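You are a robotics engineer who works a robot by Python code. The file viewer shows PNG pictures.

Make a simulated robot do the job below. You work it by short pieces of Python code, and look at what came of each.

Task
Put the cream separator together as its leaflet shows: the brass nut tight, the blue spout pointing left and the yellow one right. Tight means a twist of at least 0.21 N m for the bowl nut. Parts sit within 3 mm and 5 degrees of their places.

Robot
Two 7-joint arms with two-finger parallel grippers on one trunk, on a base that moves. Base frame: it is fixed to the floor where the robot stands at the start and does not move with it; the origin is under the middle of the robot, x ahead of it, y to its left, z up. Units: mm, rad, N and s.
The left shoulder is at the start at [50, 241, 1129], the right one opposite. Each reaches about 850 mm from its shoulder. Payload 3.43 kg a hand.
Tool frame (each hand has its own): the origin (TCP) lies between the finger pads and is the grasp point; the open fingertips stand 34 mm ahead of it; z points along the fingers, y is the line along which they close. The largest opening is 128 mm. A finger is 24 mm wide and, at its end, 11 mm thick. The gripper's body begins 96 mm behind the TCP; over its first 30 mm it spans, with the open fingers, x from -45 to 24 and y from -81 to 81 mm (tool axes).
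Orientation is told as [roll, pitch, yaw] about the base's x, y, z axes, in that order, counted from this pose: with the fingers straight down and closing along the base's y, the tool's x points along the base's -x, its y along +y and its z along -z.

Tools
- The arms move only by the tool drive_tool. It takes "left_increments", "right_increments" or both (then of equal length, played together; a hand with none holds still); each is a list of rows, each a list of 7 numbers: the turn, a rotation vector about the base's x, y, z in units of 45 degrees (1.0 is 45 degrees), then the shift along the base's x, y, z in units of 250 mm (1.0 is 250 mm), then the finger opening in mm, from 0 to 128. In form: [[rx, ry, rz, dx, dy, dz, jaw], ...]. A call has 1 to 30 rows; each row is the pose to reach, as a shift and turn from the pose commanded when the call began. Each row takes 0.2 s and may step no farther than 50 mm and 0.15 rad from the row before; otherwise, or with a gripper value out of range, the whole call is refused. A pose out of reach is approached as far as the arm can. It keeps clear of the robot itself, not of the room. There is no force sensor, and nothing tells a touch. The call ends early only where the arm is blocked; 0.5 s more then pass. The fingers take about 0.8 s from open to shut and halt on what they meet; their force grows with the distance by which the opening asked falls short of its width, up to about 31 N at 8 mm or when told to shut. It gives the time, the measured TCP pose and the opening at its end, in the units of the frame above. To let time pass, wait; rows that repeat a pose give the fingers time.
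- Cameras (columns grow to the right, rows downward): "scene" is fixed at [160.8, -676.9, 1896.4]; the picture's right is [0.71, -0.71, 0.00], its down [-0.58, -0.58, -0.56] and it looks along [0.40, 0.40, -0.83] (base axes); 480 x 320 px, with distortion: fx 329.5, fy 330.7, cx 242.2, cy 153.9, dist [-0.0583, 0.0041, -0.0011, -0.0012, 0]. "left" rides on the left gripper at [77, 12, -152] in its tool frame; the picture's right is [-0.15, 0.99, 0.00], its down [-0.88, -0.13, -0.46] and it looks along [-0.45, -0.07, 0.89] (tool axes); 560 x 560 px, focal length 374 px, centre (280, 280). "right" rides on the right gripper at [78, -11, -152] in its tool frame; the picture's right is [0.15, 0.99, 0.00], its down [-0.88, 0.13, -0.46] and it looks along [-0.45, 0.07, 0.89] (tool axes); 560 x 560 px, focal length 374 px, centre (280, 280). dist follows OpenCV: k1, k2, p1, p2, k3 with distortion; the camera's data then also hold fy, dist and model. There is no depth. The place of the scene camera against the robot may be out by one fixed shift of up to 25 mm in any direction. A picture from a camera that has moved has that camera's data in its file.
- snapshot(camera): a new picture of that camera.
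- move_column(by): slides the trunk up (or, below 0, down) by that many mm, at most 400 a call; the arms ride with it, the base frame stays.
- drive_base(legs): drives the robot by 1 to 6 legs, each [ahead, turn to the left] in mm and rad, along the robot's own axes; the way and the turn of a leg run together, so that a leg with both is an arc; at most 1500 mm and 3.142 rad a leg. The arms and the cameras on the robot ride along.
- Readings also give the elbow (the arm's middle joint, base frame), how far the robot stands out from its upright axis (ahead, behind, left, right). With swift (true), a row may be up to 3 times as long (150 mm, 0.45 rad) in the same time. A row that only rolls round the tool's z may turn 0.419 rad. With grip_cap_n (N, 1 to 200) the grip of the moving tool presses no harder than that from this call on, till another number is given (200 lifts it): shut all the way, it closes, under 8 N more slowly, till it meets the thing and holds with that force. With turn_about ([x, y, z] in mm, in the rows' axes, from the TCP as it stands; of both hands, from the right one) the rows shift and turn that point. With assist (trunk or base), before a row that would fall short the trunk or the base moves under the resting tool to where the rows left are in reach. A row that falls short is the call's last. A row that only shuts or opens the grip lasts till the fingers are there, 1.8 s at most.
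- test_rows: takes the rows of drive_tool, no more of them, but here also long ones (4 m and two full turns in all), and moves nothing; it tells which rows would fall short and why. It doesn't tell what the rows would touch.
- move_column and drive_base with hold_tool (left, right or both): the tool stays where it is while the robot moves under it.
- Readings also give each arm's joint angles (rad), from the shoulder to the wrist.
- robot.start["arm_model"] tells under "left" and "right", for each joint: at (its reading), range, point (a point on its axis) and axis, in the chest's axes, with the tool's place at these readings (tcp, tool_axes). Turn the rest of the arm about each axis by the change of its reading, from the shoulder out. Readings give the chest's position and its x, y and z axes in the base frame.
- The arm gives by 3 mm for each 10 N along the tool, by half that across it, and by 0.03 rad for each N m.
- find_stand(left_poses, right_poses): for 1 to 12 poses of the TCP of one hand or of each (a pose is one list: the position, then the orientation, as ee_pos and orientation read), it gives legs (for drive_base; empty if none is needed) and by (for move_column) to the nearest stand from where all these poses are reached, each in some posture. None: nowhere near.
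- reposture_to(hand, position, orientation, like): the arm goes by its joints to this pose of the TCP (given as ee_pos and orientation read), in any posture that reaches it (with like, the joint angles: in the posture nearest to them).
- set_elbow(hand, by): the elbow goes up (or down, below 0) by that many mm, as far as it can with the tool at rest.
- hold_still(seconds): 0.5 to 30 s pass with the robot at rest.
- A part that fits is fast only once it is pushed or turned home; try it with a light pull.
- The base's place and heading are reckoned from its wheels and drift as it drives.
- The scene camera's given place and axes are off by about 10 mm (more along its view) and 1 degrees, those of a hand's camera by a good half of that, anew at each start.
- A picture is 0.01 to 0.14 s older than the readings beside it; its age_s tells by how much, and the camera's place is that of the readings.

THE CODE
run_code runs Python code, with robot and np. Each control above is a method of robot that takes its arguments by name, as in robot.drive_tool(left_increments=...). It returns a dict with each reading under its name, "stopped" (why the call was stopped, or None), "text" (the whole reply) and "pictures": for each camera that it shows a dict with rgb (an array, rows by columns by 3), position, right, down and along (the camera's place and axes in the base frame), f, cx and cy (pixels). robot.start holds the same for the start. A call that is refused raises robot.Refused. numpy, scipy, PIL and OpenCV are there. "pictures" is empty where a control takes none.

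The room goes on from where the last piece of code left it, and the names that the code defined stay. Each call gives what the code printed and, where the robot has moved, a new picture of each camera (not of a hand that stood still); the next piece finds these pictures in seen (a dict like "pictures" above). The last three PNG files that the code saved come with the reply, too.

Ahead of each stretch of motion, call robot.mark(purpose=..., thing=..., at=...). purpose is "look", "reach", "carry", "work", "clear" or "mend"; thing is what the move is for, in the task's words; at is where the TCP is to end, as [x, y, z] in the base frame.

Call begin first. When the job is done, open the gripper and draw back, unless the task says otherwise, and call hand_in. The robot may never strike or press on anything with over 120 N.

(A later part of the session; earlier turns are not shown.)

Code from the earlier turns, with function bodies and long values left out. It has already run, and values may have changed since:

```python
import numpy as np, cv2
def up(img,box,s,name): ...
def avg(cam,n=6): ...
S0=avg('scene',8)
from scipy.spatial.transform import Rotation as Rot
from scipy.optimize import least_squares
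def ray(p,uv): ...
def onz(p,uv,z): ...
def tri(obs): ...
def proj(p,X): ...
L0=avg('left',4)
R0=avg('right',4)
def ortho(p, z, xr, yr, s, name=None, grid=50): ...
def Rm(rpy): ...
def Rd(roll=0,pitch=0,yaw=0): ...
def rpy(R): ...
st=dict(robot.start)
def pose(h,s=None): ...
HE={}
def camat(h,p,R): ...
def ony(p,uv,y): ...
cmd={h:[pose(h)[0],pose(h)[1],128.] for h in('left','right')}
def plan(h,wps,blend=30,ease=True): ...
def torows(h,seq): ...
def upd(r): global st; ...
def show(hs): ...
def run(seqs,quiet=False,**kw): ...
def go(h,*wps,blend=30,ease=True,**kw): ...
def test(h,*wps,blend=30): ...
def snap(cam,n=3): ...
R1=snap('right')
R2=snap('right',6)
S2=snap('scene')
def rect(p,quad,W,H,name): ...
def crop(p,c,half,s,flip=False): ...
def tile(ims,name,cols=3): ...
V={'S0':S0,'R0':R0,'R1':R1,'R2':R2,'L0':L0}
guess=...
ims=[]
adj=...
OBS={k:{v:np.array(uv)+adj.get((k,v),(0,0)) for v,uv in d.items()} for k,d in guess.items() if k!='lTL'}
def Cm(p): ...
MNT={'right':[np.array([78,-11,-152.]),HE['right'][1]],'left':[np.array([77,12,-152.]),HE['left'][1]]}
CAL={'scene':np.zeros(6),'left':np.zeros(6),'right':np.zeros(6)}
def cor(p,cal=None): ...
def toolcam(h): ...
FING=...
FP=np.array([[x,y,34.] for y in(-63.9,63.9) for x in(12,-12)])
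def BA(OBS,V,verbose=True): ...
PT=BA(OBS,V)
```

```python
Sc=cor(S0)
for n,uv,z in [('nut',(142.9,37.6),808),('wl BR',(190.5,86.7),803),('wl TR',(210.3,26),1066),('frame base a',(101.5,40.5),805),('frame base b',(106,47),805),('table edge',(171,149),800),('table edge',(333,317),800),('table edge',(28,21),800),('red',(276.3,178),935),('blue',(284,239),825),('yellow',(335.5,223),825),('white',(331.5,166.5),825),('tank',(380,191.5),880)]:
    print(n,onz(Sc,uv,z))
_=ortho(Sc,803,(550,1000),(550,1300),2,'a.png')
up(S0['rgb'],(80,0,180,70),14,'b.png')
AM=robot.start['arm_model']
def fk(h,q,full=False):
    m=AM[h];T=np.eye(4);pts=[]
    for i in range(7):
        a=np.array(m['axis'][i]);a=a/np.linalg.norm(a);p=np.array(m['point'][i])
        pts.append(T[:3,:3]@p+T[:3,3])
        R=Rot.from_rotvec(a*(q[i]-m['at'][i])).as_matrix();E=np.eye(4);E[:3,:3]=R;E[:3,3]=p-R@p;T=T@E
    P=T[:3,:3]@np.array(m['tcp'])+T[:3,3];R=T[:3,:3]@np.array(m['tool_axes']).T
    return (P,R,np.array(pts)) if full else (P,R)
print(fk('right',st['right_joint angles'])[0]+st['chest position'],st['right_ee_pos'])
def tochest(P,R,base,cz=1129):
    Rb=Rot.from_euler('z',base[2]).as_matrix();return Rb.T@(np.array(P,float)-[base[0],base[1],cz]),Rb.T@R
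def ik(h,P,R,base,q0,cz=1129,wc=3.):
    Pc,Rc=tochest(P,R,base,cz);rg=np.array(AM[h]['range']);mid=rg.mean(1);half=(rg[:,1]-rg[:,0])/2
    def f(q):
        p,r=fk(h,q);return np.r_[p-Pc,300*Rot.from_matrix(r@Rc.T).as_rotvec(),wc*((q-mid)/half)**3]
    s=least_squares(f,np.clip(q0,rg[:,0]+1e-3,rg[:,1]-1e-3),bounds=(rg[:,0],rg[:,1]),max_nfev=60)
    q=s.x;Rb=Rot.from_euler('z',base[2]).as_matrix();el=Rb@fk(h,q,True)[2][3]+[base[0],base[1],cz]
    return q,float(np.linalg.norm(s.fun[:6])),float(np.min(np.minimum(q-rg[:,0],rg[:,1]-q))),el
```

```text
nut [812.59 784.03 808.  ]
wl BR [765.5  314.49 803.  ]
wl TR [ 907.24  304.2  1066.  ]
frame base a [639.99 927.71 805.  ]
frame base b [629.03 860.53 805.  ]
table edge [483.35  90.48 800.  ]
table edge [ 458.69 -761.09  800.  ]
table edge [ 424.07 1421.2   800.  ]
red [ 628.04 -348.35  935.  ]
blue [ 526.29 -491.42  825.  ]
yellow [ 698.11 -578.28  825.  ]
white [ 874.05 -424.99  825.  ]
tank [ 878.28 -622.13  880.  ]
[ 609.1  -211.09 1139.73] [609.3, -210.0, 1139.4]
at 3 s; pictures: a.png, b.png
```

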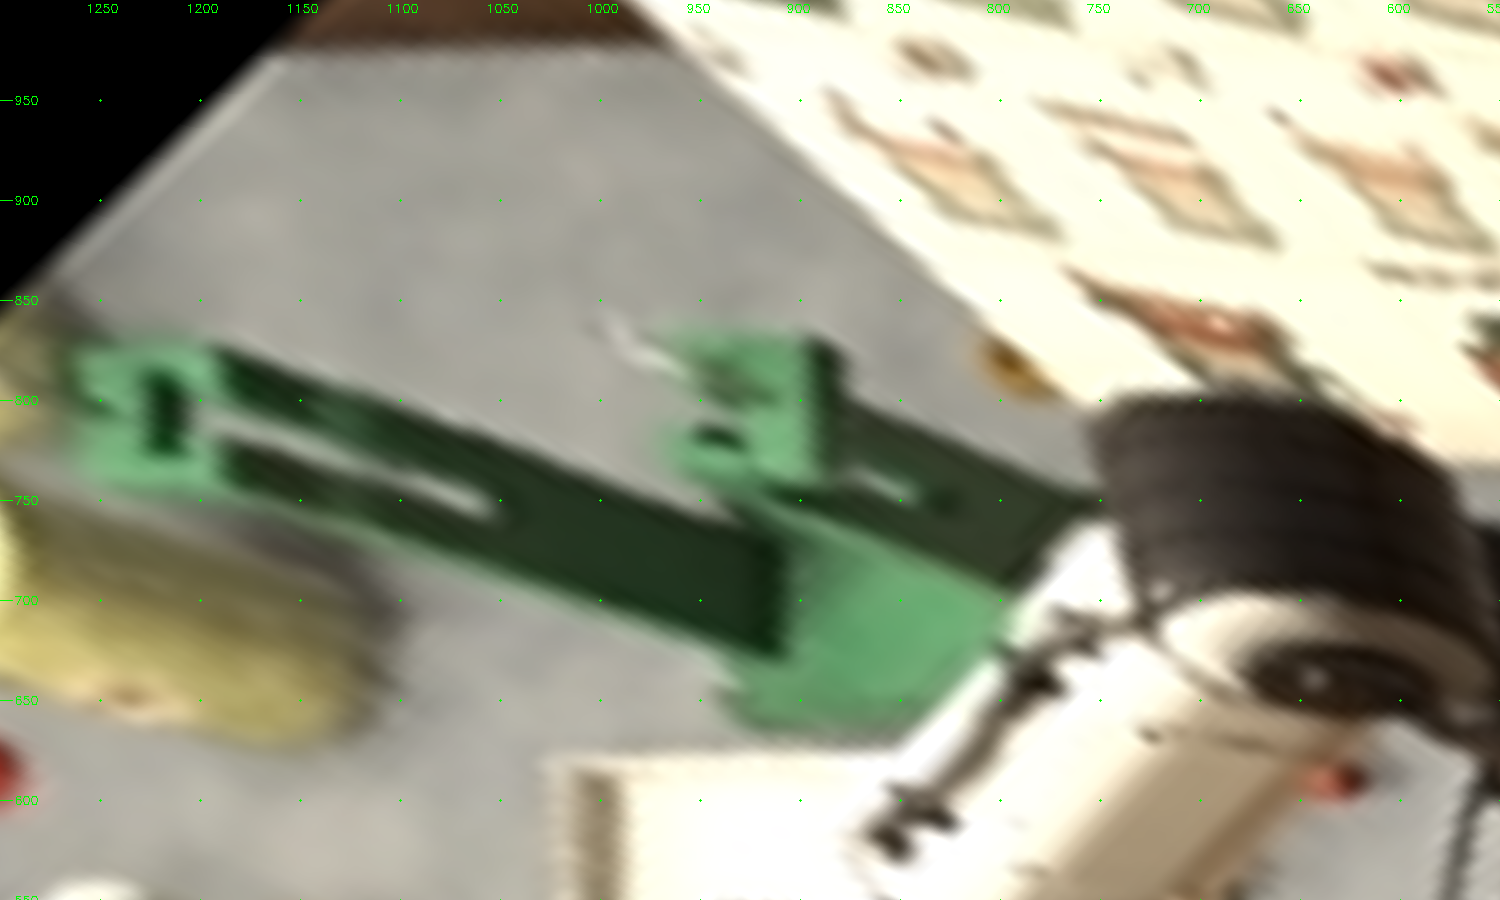

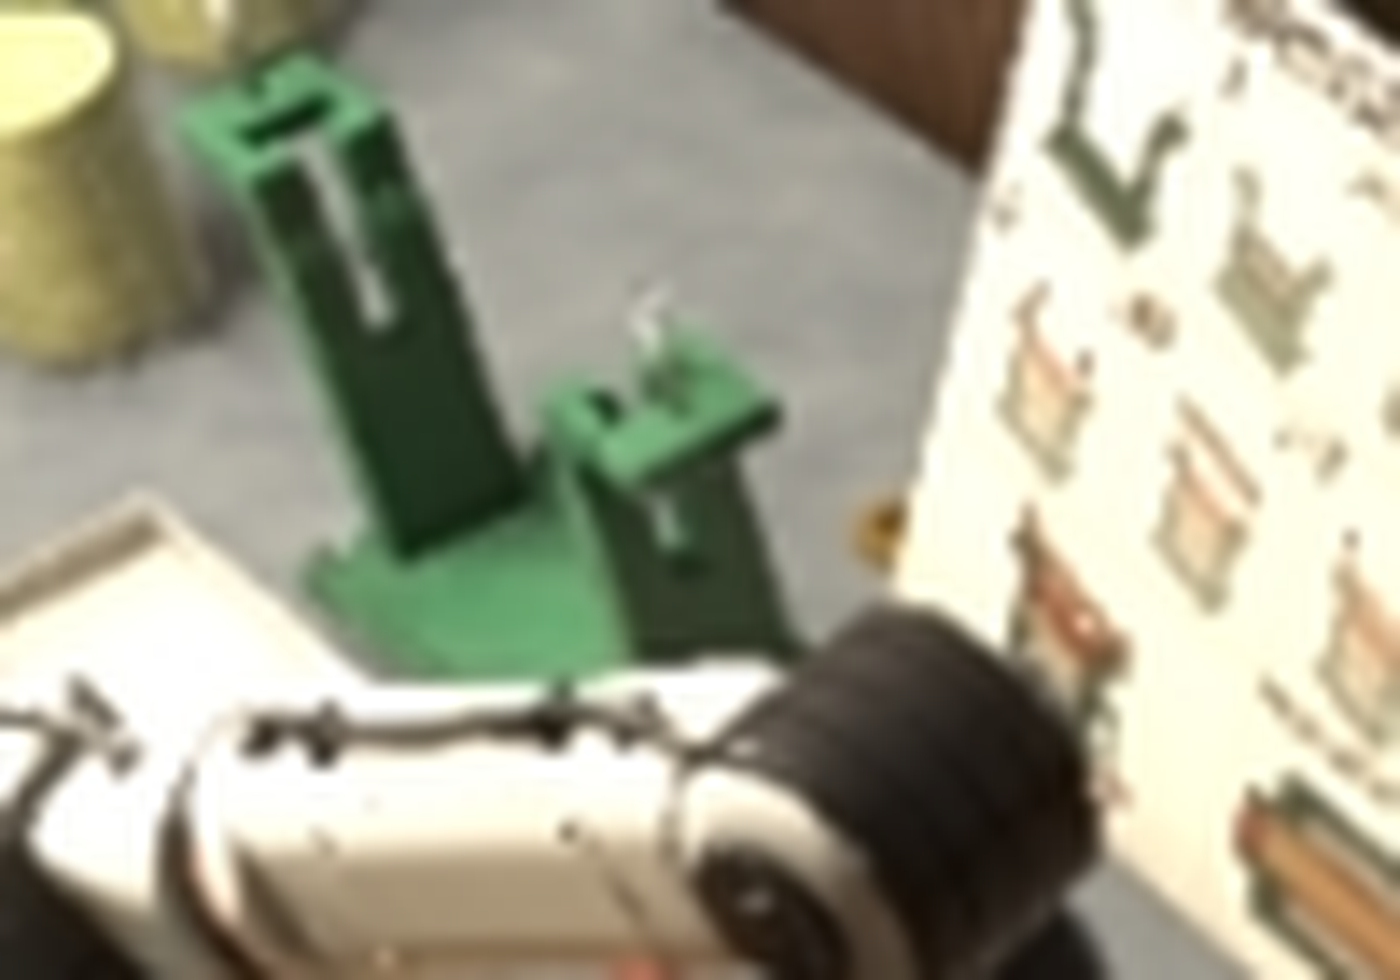

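```python
qR=np.array(st['right_joint angles']);qL=np.array(st['left_joint angles'])
qRn=np.array([qR[0]+np.pi,np.pi-qR[1],qR[2]-np.pi,*qR[3:]])
print(fk('right',qRn)[0],fk('right',qR)[0])
for base in [(160,620,76),(140,700,79),(170,700,60),(180,760,77),(200,800,45)]:
    b=(base[0],base[1],np.radians(base[2]))
    for yaw in(-45,-75,90):
        for q0,nm in((np.array([-.3,2.1,.6,1.5,2.2,-1.4,1.5 if yaw<0 else -.5]),'flip'),(np.array([2.0,.6,-1.5,1.4,1.5,-1.4,1.5 if yaw<0 else -.5]),'norm')):
            q,e,m,el=ik('right',(813,785,838),Rd(0,0,yaw),b,q0)
            q2,e2,m2,el2=ik('right',(790,810,1040),Rd(0,0,yaw),b,q)
            print(base,yaw,nm,q,'e %.1f m %.2f'%(e,m),el.round(),'| hi e %.1f m %.2f'%(e2,m2))
```

```text
[ 609.55 -210.54   10.27] [ 609.5  -210.59   10.23]
(160, 620, 76) -45 flip [-0.54  1.28  0.64  1.64  1.32 -1.66  2.  ] e 0.0 m 0.35 [ 691.  511. 1053.] | hi e 0.0 m 0.45
(160, 620, 76) -45 norm [ 0.37  1.8  -0.77  1.64  1.77 -1.17  2.01] e 0.0 m 0.77 [ 701.  530. 1186.] | hi e 0.0 m 0.45
(160, 620, 76) -75 flip [ 0.18  1.85 -0.66  1.64  1.85 -1.1   2.51] e 0.0 m 0.49 [ 699.  540. 1205.] | hi e 0.0 m 0.46
(160, 620, 76) -75 norm [ 0.27  1.82 -0.71  1.64  1.81 -1.14  2.53] e 0.0 m 0.48 [ 700.  534. 1195.] | hi e 0.0 m 0.46
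(160, 620, 76) 90 flip [-0.55  1.28  0.64  1.64  1.33 -1.65 -0.35] e 0.0 m 0.35 [ 691.  511. 1054.] | hi e 0.0 m 0.43
(160, 620, 76) 90 norm [ 0.45  1.78 -0.82  1.64  1.75 -1.2  -0.34] e 0.0 m 0.78 [ 701.  527. 1180.] | hi e 0.0 m 0.43
(140, 700, 79) -45 flip [-0.76  0.99  1.06  1.67  1.18 -1.81  1.75] e 0.0 m 0.20 [ 631.  554. 1010.] | hi e 40.9 m 0.00
(140, 700, 79) -45 norm [ 0.86  2.01 -1.37  1.68  1.83 -1.1   1.8 ] e 0.0 m 0.56 [ 654.  567. 1206.] | hi e 0.0 m 0.40
(140, 700, 79) -75 flip [-0.74  0.99  1.06  1.67  1.16 -1.82  2.27] e 0.0 m 0.18 [ 631.  556. 1007.] | hi e 40.9 m 0.00
(140, 700, 79) -75 norm [ 0.73  2.02 -1.3   1.68  1.89 -1.04  2.3 ] e 0.0 m 0.55 [ 654.  575. 1220.] | hi e 0.0 m 0.37
(140, 700, 79) 90 flip [-0.76  0.99  1.07  1.68  1.18 -1.81 -0.6 ] e 0.0 m 0.20 [ 632.  554. 1011.] | hi e 40.9 m 0.00
(140, 700, 79) 90 norm [ 0.9   2.   -1.39  1.68  1.82 -1.11 -0.55] e 0.0 m 0.56 [ 654.  564. 1202.] | hi e 0.0 m 0.40
(170, 700, 60) -45 flip [-0.59  1.91  0.14  1.65  1.85 -1.09  1.97] e 0.0 m 0.56 [ 694.  543. 1207.] | hi e 0.0 m 0.46
(170, 700, 60) -45 norm [ 1.07  1.47 -1.2   1.65  1.51 -1.45  2.01] e 0.0 m 0.56 [ 693.  512. 1111.] | hi e 0.0 m 0.08
(170, 700, 60) -75 flip [-0.58  1.95  0.1   1.65  1.89 -1.06  2.48] e 0.0 m 0.52 [ 693.  548. 1215.] | hi e 0.0 m 0.45
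(170, 700, 60) -75 norm [ 1.06  1.46 -1.19  1.65  1.51 -1.45  2.53] e 0.0 m 0.47 [ 693.  512. 1111.] | hi e 0.0 m 0.09
(170, 700, 60) 90 flip [-0.59  1.9   0.16  1.65  1.84 -1.11 -0.38] e 0.0 m 0.56 [ 694.  541. 1204.] | hi e 0.0 m 0.45
(170, 700, 60) 90 norm [ 1.08  1.47 -1.21  1.65  1.51 -1.45 -0.35] e 0.0 m 0.56 [ 693.  512. 1111.] | hi e 0.0 m 0.08
(180, 760, 77) -45 flip [-0.86  0.83  1.18  1.88  1.17 -1.86  1.73] e 0.0 m 0.15 [629. 561. 996.] | hi e 55.6 m 0.00
(180, 760, 77) -45 norm [ 0.91  2.16 -1.48  1.88  1.8  -1.02  1.8 ] e 0.0 m 0.40 [ 661.  576. 1227.] | hi e 0.0 m 0.29
(180, 760, 77) -75 flip [-0.84  0.83  1.18  1.88  1.16 -1.87  2.25] e 0.0 m 0.13 [628. 562. 992.] | hi e 55.6 m 0.00
(180, 760, 77) -75 norm [ 0.78  2.17 -1.43  1.88  1.86 -0.95  2.3 ] e 0.0 m 0.40 [ 662.  588. 1244.] | hi e 0.0 m 0.27
(180, 760, 77) 90 flip [-0.87  0.83  1.18  1.88  1.18 -1.86 -0.62] e 0.0 m 0.15 [629. 560. 997.] | hi e 55.6 m 0.00
(180, 760, 77) 90 norm [ 0.94  2.16 -1.49  1.88  1.78 -1.04 -0.55] e 0.0 m 0.41 [ 660.  572. 1222.] | hi e 0.0 m 0.30
(200, 800, 45) -45 flip [-0.77  2.08  0.3   1.72  1.9  -1.01  1.9 ] e 0.0 m 0.38 [ 682.  562. 1227.] | hi e 0.0 m 0.43
(200, 800, 45) -45 norm [ 1.28  1.33 -1.4   1.72  1.49 -1.47  1.96] e 0.0 m 0.54 [ 679.  518. 1106.] | hi e 0.0 m 0.16
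(200, 800, 45) -75 flip [-0.76  2.1   0.27  1.72  1.92 -0.99  2.41] e 0.0 m 0.39 [ 682.  566. 1232.] | hi e 0.0 m 0.40
(200, 800, 45) -75 norm [ 1.26  1.33 -1.38  1.72  1.48 -1.47  2.48] e 0.0 m 0.52 [ 678.  518. 1105.] | hi e 0.0 m 0.17
(200, 800, 45) 90 flip [-0.78  2.07  0.31  1.72  1.89 -1.02 -0.45] e 0.0 m 0.37 [ 682.  560. 1225.] | hi e 0.0 m 0.44
(200, 800, 45) 90 norm [ 1.28  1.33 -1.41  1.72  1.49 -1.47 -0.4 ] e 0.0 m 0.54 [ 679.  518. 1106.] | hi e 0.0 m 0.16
at 3 s; pictures: none, as the robot has not moved
```

```python
robot.mark(purpose='reach',thing='brass nut',at=[813,785,838])
r=robot.drive_base(legs=[[0,1.326],[640,0]]);upd(r);print(r['text'])
def sync(hs=('left','right')):
    for h in hs: cmd[h][0],cmd[h][1]=pose(h)
sync()
S3=snap('scene');up(S3['rgb'],(0,0,480,320),3,'a.png')
```

```text
t: 9.9
left_ee_pos: [263.6, 1037.0, 1099.9]
left_orientation: [-0.001, 0.001, 1.324]
left_gripper_width: 127.7
left_joint angles: [1.822, 0.119, -1.225, 1.337, 1.745, -1.986, 1.3]
left_elbow: [-9.6, 1014.2, 1211.2]
right_ee_pos: [509.4, 1149.2, 1138.8]
right_orientation: [0.002, -0.504, 1.206]
right_gripper_width: 127.8
right_joint angles: [-1.145, 2.559, 1.613, 1.367, 1.473, -1.595, 0.883]
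right_elbow: [609.6, 798.8, 1238.7]
trunk travel left (down, up): [-300.0, 101.0]
robot x, y, heading: [157.2, 610.4, 1.321]
stands out: [645.0, 280.0, 326.0, 459.0]
chest position: [154.2, 610.8, 1129.0]
chest axes: [[0.2465, 0.9691, -0.0008], [-0.9691, 0.2465, 0.0], [0.0002, 0.0007, 1.0]]
at 10 s; pictures: scene, right, left, a.png
```

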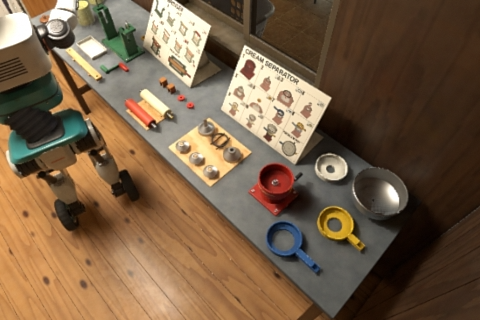

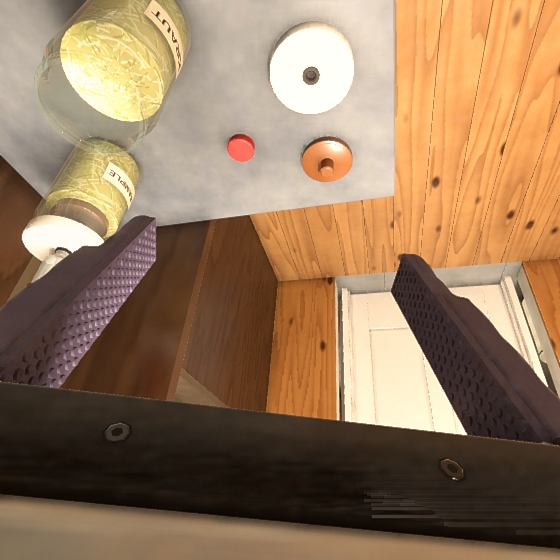

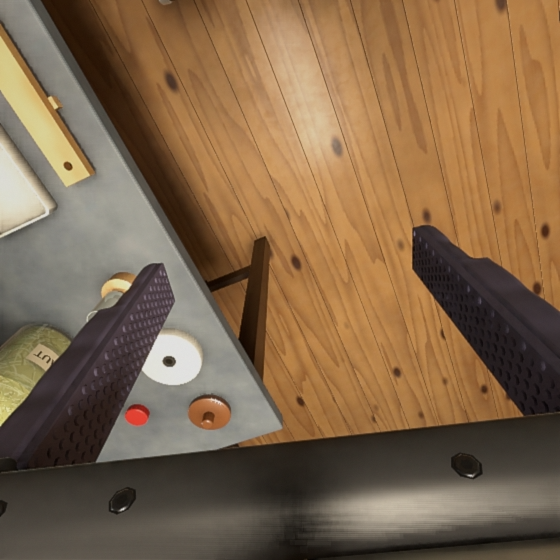

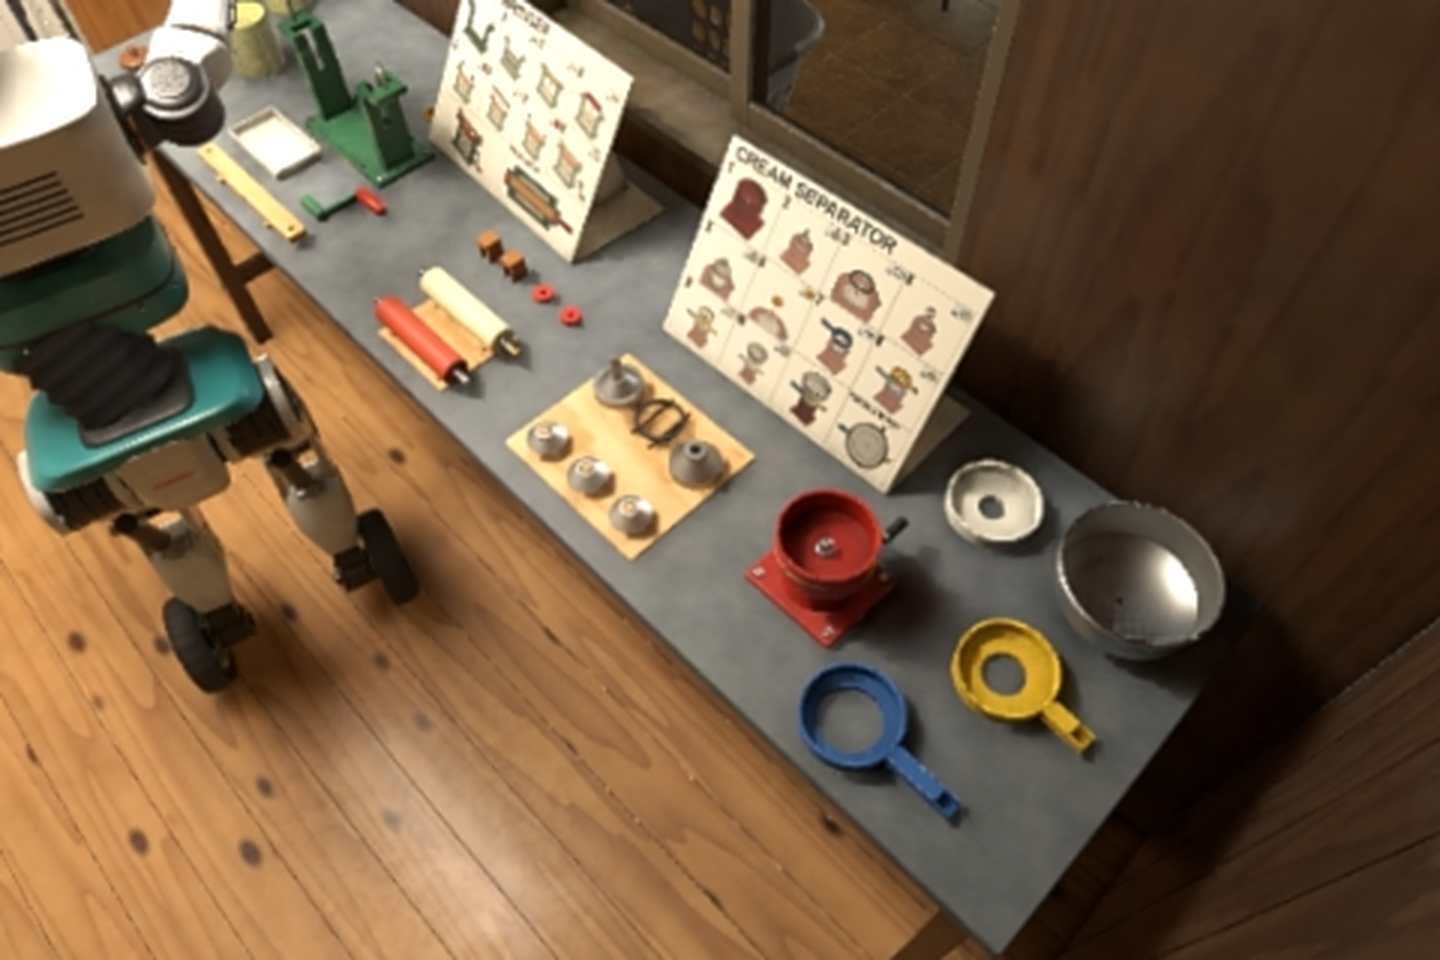

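```python
def ok(h,*wps,blend=30):
    s=plan(h,wps,blend)
    if len(s)>30: s=[s[int(round(i))] for i in np.linspace(0,len(s)-1,30)]
    t=robot.test_rows(**{h+'_increments':torows(h,s)})['text']
    good='short' not in t
    print('TEST:',t);return good
W=((770,840,1110),Rd(0,0,-35),90)
if ok('right',W):
    robot.mark(purpose='reach',thing='brass nut',at=[770,840,1110])
    go('right',W)
    R3=snap('right');up(R3['rgb'],(0,0,560,560),2,'a.png')
```

```text
TEST: every row is in reach
t 13.7 rows 15
right at [ 769.6  840.3 1108.3] [  0.17   0.23 -34.89] jaw 94.0 | err [-0.4  0.3 -1.7] [0.27 0.09 0.11] q [-0.236, 1.92, 0.562, 1.41, 1.878, -1.913, 1.962]
at 14 s; pictures: scene, right, a.png
```

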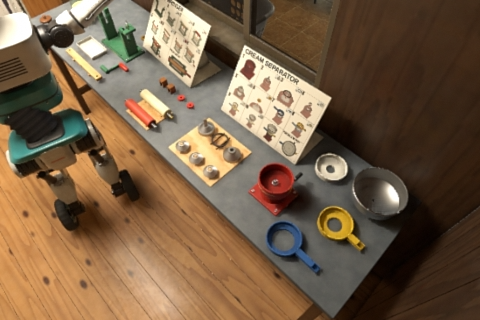

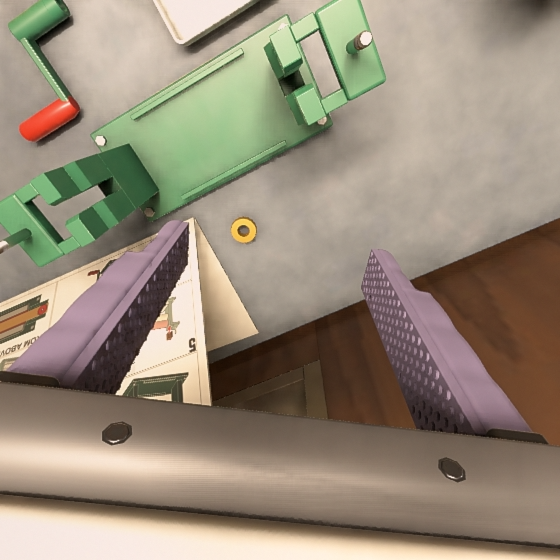

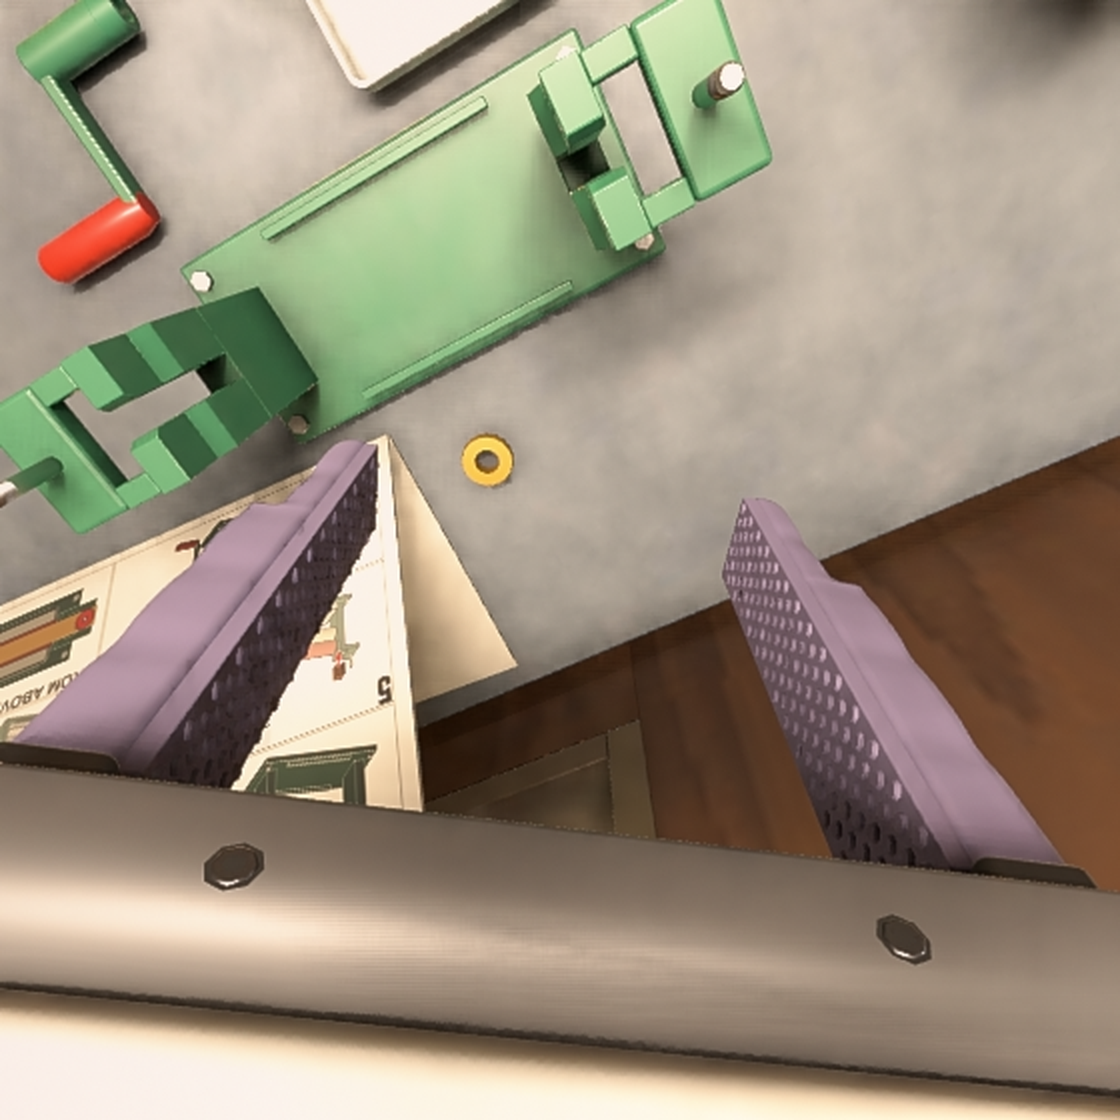

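```python
c=cor(R3)
def h2(x,y): return (x/2-.25,y/2-.25)
for n,uv,z in [('nut',h2(487,461),810),('nutL',h2(462,461),810),('nutR',h2(513,461),810),('leaf BL',h2(387,436),802),('foot back',h2(518,665),802),
 ('plate',h2(181,269),810),('plate',h2(304,442),810),('plate',h2(665,252),810),('plate',h2(574,30),810),('upR base',h2(259,289),810),('upR base',h2(318,382),810)]:
    print(n,onz(c,uv,z))
for z in(940,960,980):
    print(z,[onz(c,h2(*uv),z).round().tolist() for uv in[(623,250),(650,232),(698,199),(772,158),(580,140),(731,75),(168,484),(132,444),(80,534),(110,409)]])
for y in(730,738,745): print('edge',ony(c,h2(425,810),y))
tile([crop(R3,(243.5,230),25,16)],'a.png',1)
print(st['robot x, y, heading'],robot.snapshot(camera='right')['text'])
```

```text
nut [818.31 763.09 810.  ]
nutL [811.34 748.99 810.  ]
nutR [825.56 777.76 810.  ]
leaf BL [777.95 712.52 802.  ]
foot back [968.55 705.08 802.  ]
plate [642.82 663.83 810.  ]
plate [756.91 666.94 810.  ]
plate [755.49 910.67 810.  ]
plate [641.73 909.95 810.  ]
upR base [671.01 696.7  810.  ]
upR base [729.78 696.31 810.  ]
940 [[731.0, 886.0, 940.0], [730.0, 898.0, 940.0], [728.0, 919.0, 940.0], [727.0, 949.0, 940.0], [690.0, 888.0, 940.0], [696.0, 945.0, 940.0], [729.0, 661.0, 940.0], [707.0, 659.0, 940.0], [731.0, 607.0, 940.0], [691.0, 661.0, 940.0]]
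960 [[729.0, 886.0, 960.0], [728.0, 897.0, 960.0], [726.0, 917.0, 960.0], [725.0, 945.0, 960.0], [690.0, 887.0, 960.0], [696.0, 940.0, 960.0], [727.0, 674.0, 960.0], [707.0, 673.0, 960.0], [729.0, 624.0, 960.0], [691.0, 675.0, 960.0]]
980 [[727.0, 885.0, 980.0], [726.0, 896.0, 980.0], [724.0, 914.0, 980.0], [724.0, 940.0, 980.0], [691.0, 886.0, 980.0], [696.0, 936.0, 980.0], [726.0, 688.0, 980.0], [706.0, 686.0, 980.0], [727.0, 641.0, 980.0], [692.0, 688.0, 980.0]]
edge [ 872.45  730.   1040.33]
edge [ 863.03  738.   1052.16]
edge [ 854.79  745.   1062.51]
[157.1, 609.9, 1.321] taken
at 14 s; pictures: a.png
```

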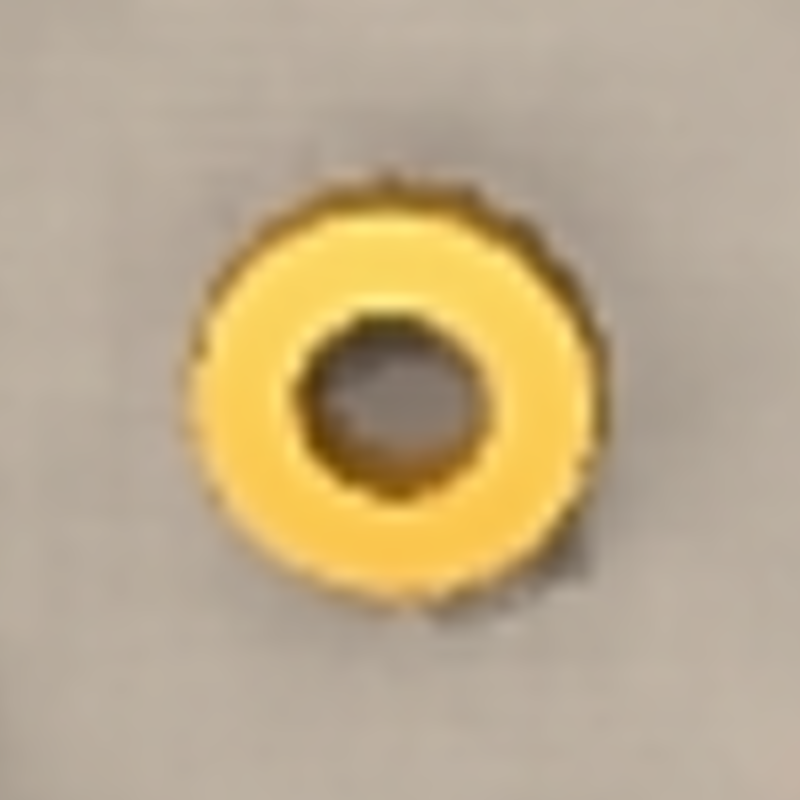

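```python
W=[((814,770,1000),Rd(0,0,-55),62),((818,763,900),Rd(0,0,-55),56,35)]
if ok('right',*W):
    robot.mark(purpose='reach',thing='brass nut',at=[818,763,837])
    go('right',*W)
    R4=snap('right');up(R4['rgb'],(0,0,560,560),2,'a.png')
```

```text
TEST: every row is in reach
t 16.1 rows 8
right at [817.8 763.1 900.4] [  0.11   0.17 -54.77] jaw 56.0 | err [-0.2  0.1  0.4] [0.21 0.01 0.23] q [0.616, 1.836, -0.822, 1.627, 1.78, -1.372, 2.138]
at 16 s; pictures: scene, right, a.png
```

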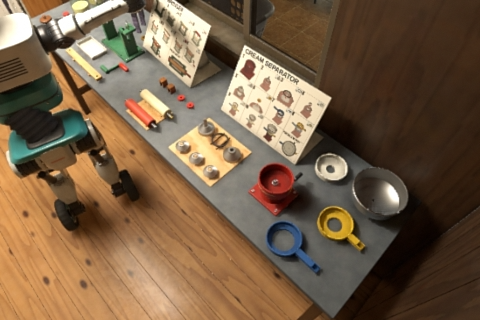

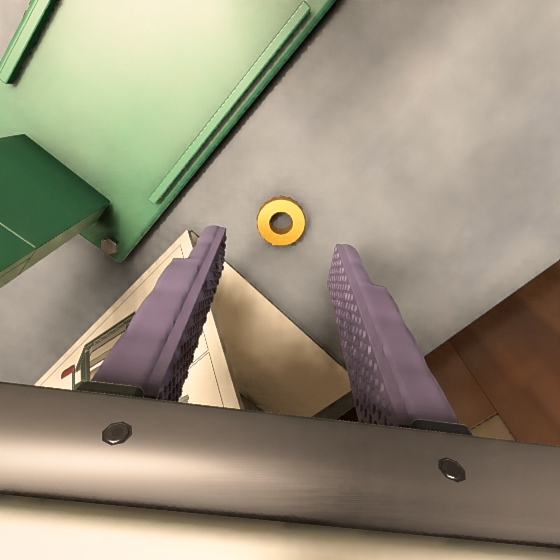

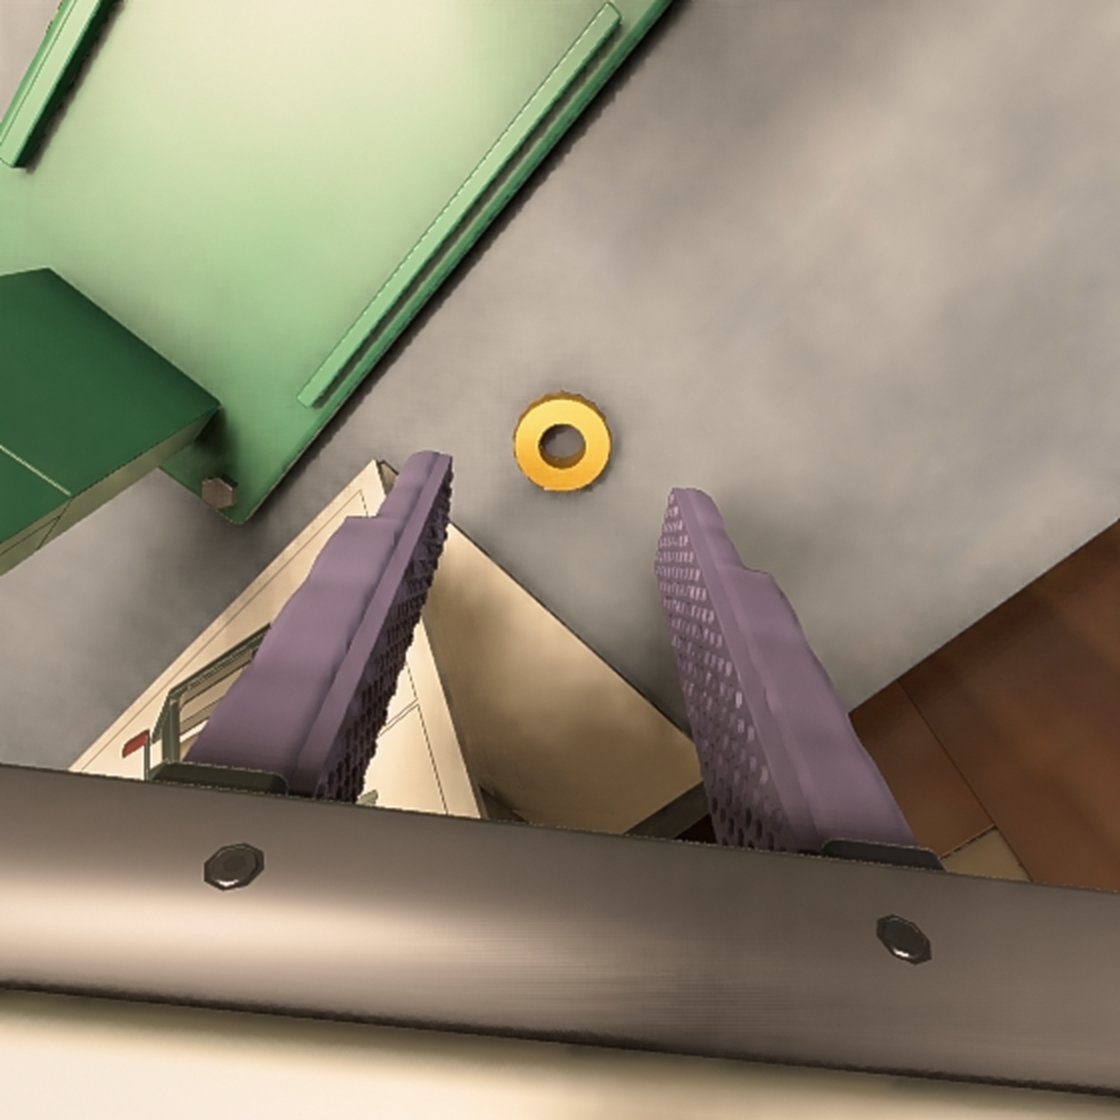

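```python
from scipy.ndimage import map_coordinates,gaussian_filter1d
def circ(C,r,th,n=None):
    P=np.stack([r*np.cos(th),r*np.sin(th),0*th],1)
    if n is not None: P=P+np.outer(-(P[:,0]*n[0]+P[:,1]*n[1]),[0,0,1])
    return P+np.array(C)
def edgepts(p,C,r,rng,arc=None,N=72,thr=6,mask=None,sign=None):
    c=cor(p);th=np.radians(np.linspace(0,360,N,endpoint=False) if arc is None else np.concatenate([np.arange(a,b,360/N) for a,b in np.reshape(arc,(-1,2))]))
    uv=proj(c,circ(C,r,th));t=proj(c,circ(C,r,th+1e-3))-uv;t/=np.linalg.norm(t,axis=1)[:,None];nn=np.stack([t[:,1],-t[:,0]],1)
    o=proj(c,circ(C,r+.1,th))-uv;nn*=np.sign((nn*o).sum(1))[:,None]
    s=np.arange(-rng-1,rng+1.01,.25);img=p['rgb'].astype(float);out=[];H,W=img.shape[:2]
    for a,b,tt in zip(uv,nn,t):
        if not(3<a[0]<W-4 and 3<a[1]<H-4): continue
        if mask is not None and mask[int(a[1]),int(a[0])]: continue
        pr=np.mean([np.stack([map_coordinates(img[...,k],[a[1]+s*b[1]+w*tt[1],a[0]+s*b[0]+w*tt[0]],order=1,mode='nearest') for k in range(3)],1) for w in(-1,0,1)],0)
        g=gaussian_filter1d(pr,2.2,axis=0,order=1)*4
        g=np.linalg.norm(g,axis=1) if sign is None else np.maximum(sign*g.sum(1)/1.7,0)
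        g2=g[4:-4];i=int(np.argmax(g2))+4
        if g[i]<thr or g[i]<g[i-1] or g[i]<g[i+1]: continue
        d=(g[i-1]-g[i+1])/(2*(g[i-1]-2*g[i]+g[i+1])-1e-9)
        out.append(a+b*(s[i]+.25*d))
    return np.array(out).reshape(-1,2)
def rays(c,uv):
    if 'dist' in c: return np.array([ray(c,u)[1] for u in uv])
    return ((uv[:,:1]-c['cx'])/c['f'])*c['right']+((uv[:,1:]-c['cy'])/c['f'])*c['down']+c['along']
def cres(c,uv,C,r):
    d=rays(c,uv);o=c['position'];X=o+d*((C[2]-o[2])/d[:,2])[:,None];v=X[:,:2]-C[:2];rho=np.linalg.norm(v,axis=1)
    Y=X.copy();Y[:,:2]=C[:2]+v/rho[:,None]*r
    T=Y.copy();T[:,0]-=v[:,1]/rho*.1;T[:,1]+=v[:,0]/rho*.1
    a=proj(c,Y);t=proj(c,T)-a;t/=np.linalg.norm(t,axis=1)[:,None];e=uv-a
    return e[:,0]*t[:,1]-e[:,1]*t[:,0]
def fitc(views,C,r,fixz=False,fixr=False,rngs=(4,2.5,1.5,1.25),arcs=None,sign=None,thr=6,name=None,draw=None):
    C=np.array(C,float);arcs=arcs or [None]*len(views)
    for rng in rngs:
        E=[edgepts(p,C,r,rng,a,sign=sign,thr=thr,mask=p.get('mask')) for p,a in zip(views,arcs)]
        C0,r0=C.copy(),r
        def f(x): return np.concatenate([cres(cor(p),e,x[:3],x[3]) for p,e in zip(views,E) if len(e)]+[[(x[2]-C0[2])*(100 if fixz else .005),(x[3]-r0)*(100 if fixr else .005)]])
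        s=least_squares(f,np.r_[C,r],loss='cauchy',f_scale=.35);C,r=s.x[:3],s.x[3]
    res=s.fun[:-2];print(name or '','C',C,'r %.2f'%r,'n',[len(e) for e in E],'inl',int((abs(res)<.5).sum()),'mad %.2f'%np.median(abs(res)))
    if draw is not None:
        for p,e in zip(views,E): draw.append(overlay(p,[(C,r)],pts=e))
    return C,r,E
def overlay(p,circs,pts=None,size=400,center=None,half=None,marks=None):
    c=cor(p);th=np.linspace(0,2*np.pi,90);uvs=[proj(c,circ(C,r,th)) for C,r in circs]
    if center is None:
        al=np.vstack(uvs);center=(al.min(0)+al.max(0))/2;half=max(al.max(0)-al.min(0))/2*1.35+3
    s=size/(2*half);M=np.float32([[1/s,0,center[0]-half],[0,1/s,center[1]-half]])
    im=cv2.warpAffine(p['rgb'],M,(size,size),flags=cv2.INTER_CUBIC|cv2.WARP_INVERSE_MAP);o=np.array(center)-half
    for uv in uvs:
        for a in uv[::2]: cv2.circle(im,tuple(int(round(x)) for x in (a-o)*s),1,(0,255,0),-1)
    if pts is not None:
        for a in pts: cv2.circle(im,tuple(int(round(x)) for x in (a-o)*s),1,(255,0,255),-1)
    if marks is not None:
        for a in proj(c,marks): cv2.drawMarker(im,tuple(int(round(x)) for x in (a-o)*s),(0,255,255),0,9,1)
    return im
D=[]
Cn,rn,_=fitc([R3,R4],(818,763,810),15.7,sign=-1,draw=D,name='nut rim')
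Ch,rh,_=fitc([R3,R4],Cn,7.5,sign=1,draw=D,name='nut hole')
tile(D,'a.png',4)
print('leaf BL',tri([(cor(R3),h2(387,436)),(cor(R4),h2(378,459))]))
print('screw',tri([(cor(R3),h2(297,425)),(cor(R4),h2(216,494))]))
print('plate',tri([(cor(R3),h2(304,442)),(cor(R4),h2(238,527))]))
```

```text
nut rim C [813.87 767.33 825.88] r 14.70 n [72, 72] inl 120 mad 0.11
nut hole C [812.35 768.91 832.84] r 7.10 n [72, 72] inl 144 mad 0.10
leaf BL (array([776.42, 715.53, 807.7 ]), [1.0, 1.0])
screw (array([744.44, 675.02, 820.8 ]), [0.7, 0.7])
plate (array([755.53, 673.13, 824.13]), [0.6, 0.6])
at 16 s; pictures: a.png
```

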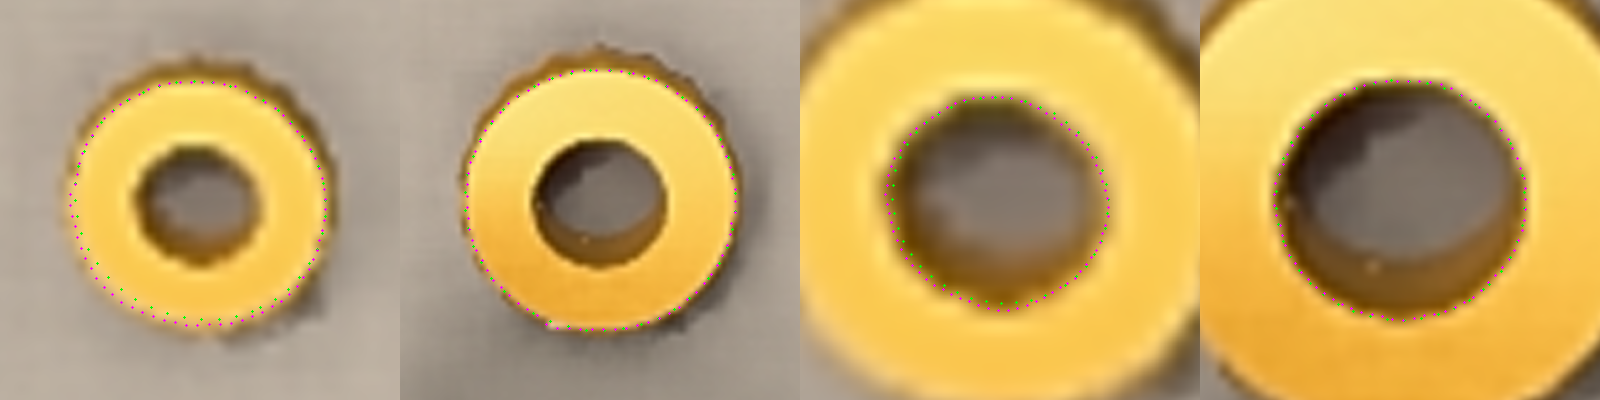

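```python
V.update(R3=R3,R4=R4)
g2={'wlBL':{'R3':h2(386,436),'R4':h2(376,459)},'wscrew':{'R3':h2(297,425),'R4':h2(216,494)},'wplate':{'R3':h2(304,442),'R4':h2(238,527)},
'rail1':{'R3':h2(366,400),'R4':h2(319,407)},'rail2':{'R3':h2(573,290),'R4':h2(621,21)},'rail3':{'R3':h2(272,240),'R4':h2(22,166)},
'up1':{'R3':h2(259,289),'R4':h2(49,268)},'up2':{'R3':h2(318,382),'R4':h2(221,405)}}
def marks(g,name,half=12,s=8,cols=8):
    ims=[]
    for k,d in g.items():
        for v,uv in d.items():
            im=crop(V[v],uv,half,s);cv2.drawMarker(im,(int(half*s),int(half*s)),(255,0,0),0,10,1);cv2.putText(im,k+' '+v,(3,14),0,.5,(0,0,255),1);ims.append(im)
    tile(ims,name,cols)
marks(g2,'a.png',10,15,4)
a=ortho(cor(R3),802,(700,1000),(680,950),2.5);b=ortho(cor(R4),802,(700,1000),(680,950),2.5)
tile([a,b],'b.png',2)
```

```text
at 16 s; pictures: a.png, b.png
```

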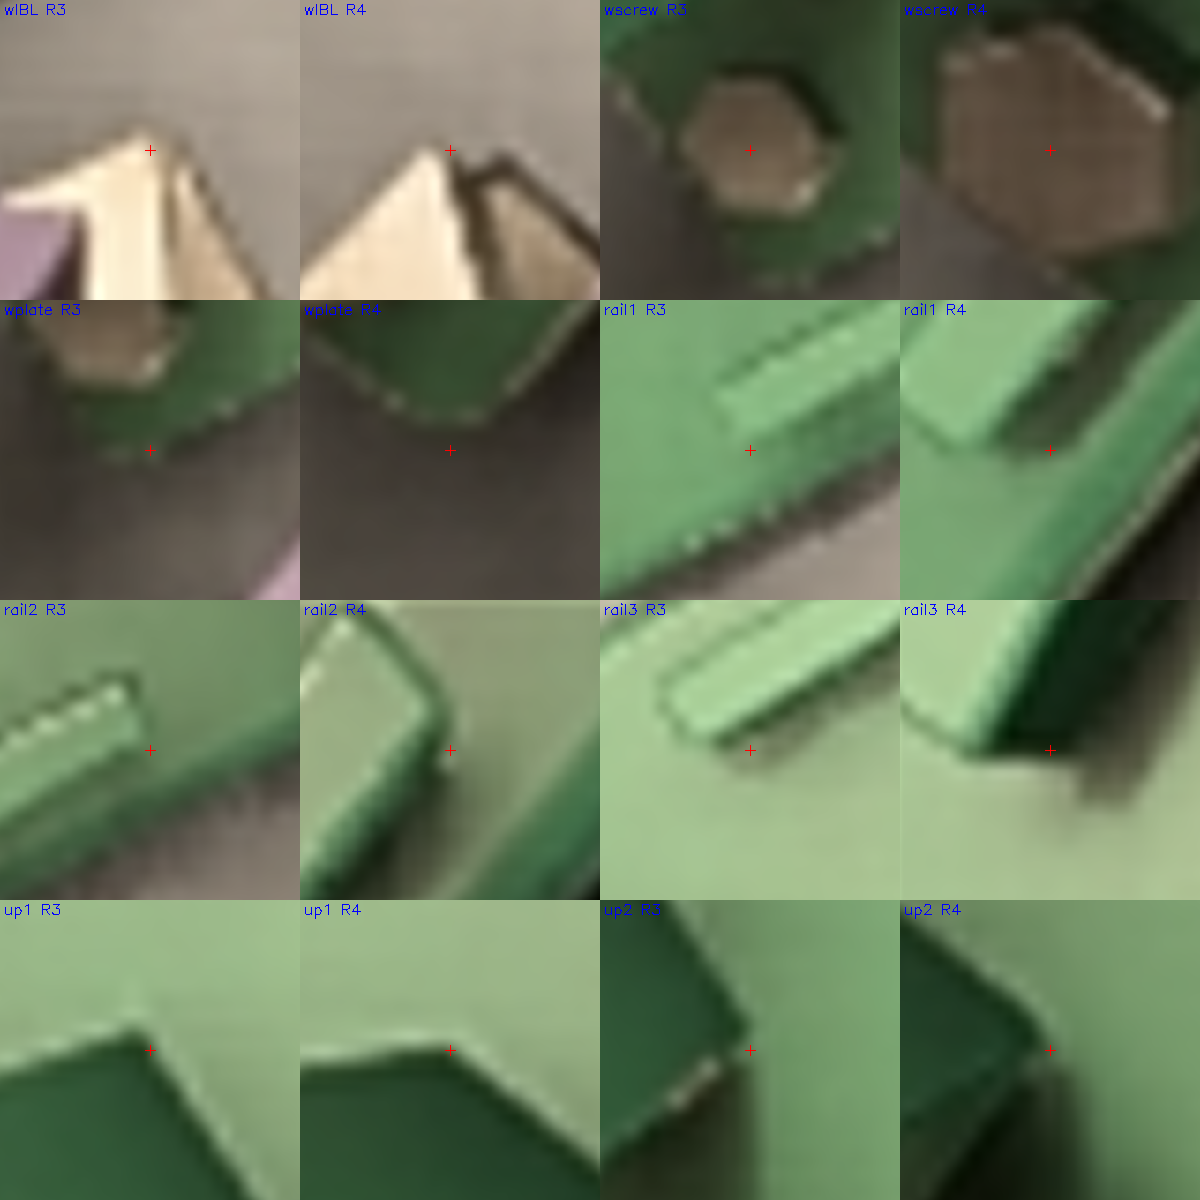

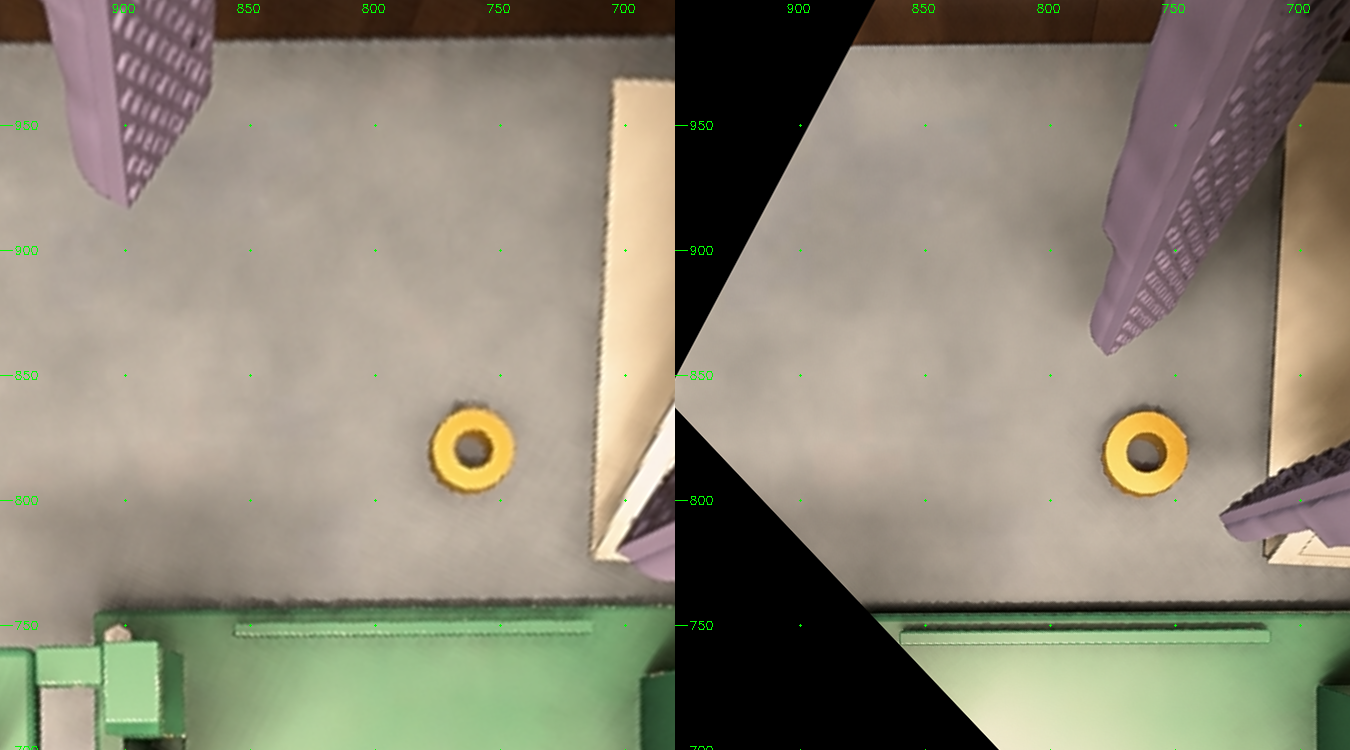

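```python
Cn,rn,_=fitc([R4],(817.5,764,812),15.7,fixz=True,sign=-1,name='nut rim')
robot.mark(purpose='reach',thing='brass nut',at=[Cn[0],Cn[1],837])
go('right',((Cn[0],Cn[1],837),None,50,22))
R5=snap('right')
def grip(h,j,**kw):
    return run({h:[(cmd[h][0],cmd[h][1],j)]},**kw)
D=[];C5,r5,_=fitc([R4,R5],Cn,rn,sign=-1,draw=D);tile(D,'b.png',2)
up(R5['rgb'],(140,140,420,420),4,'a.png')
```

```text
nut rim C [816.91 764.02 812.  ] r 15.57 n [72] inl 70 mad 0.09
t 17.9 rows 4
right at [816.5 763.  839. ] [ -0.06   0.23 -54.83] jaw 50.0 | err [-0.41 -1.02  2.  ] [0.15 0.18 0.17] q [0.567, 1.78, -0.93, 1.616, 1.745, -1.215, 2.147]
 C [818.4  762.48 805.47] r 16.00 n [72, 38] inl 82 mad 0.16
at 18 s; pictures: scene, right, b.png, a.png
```

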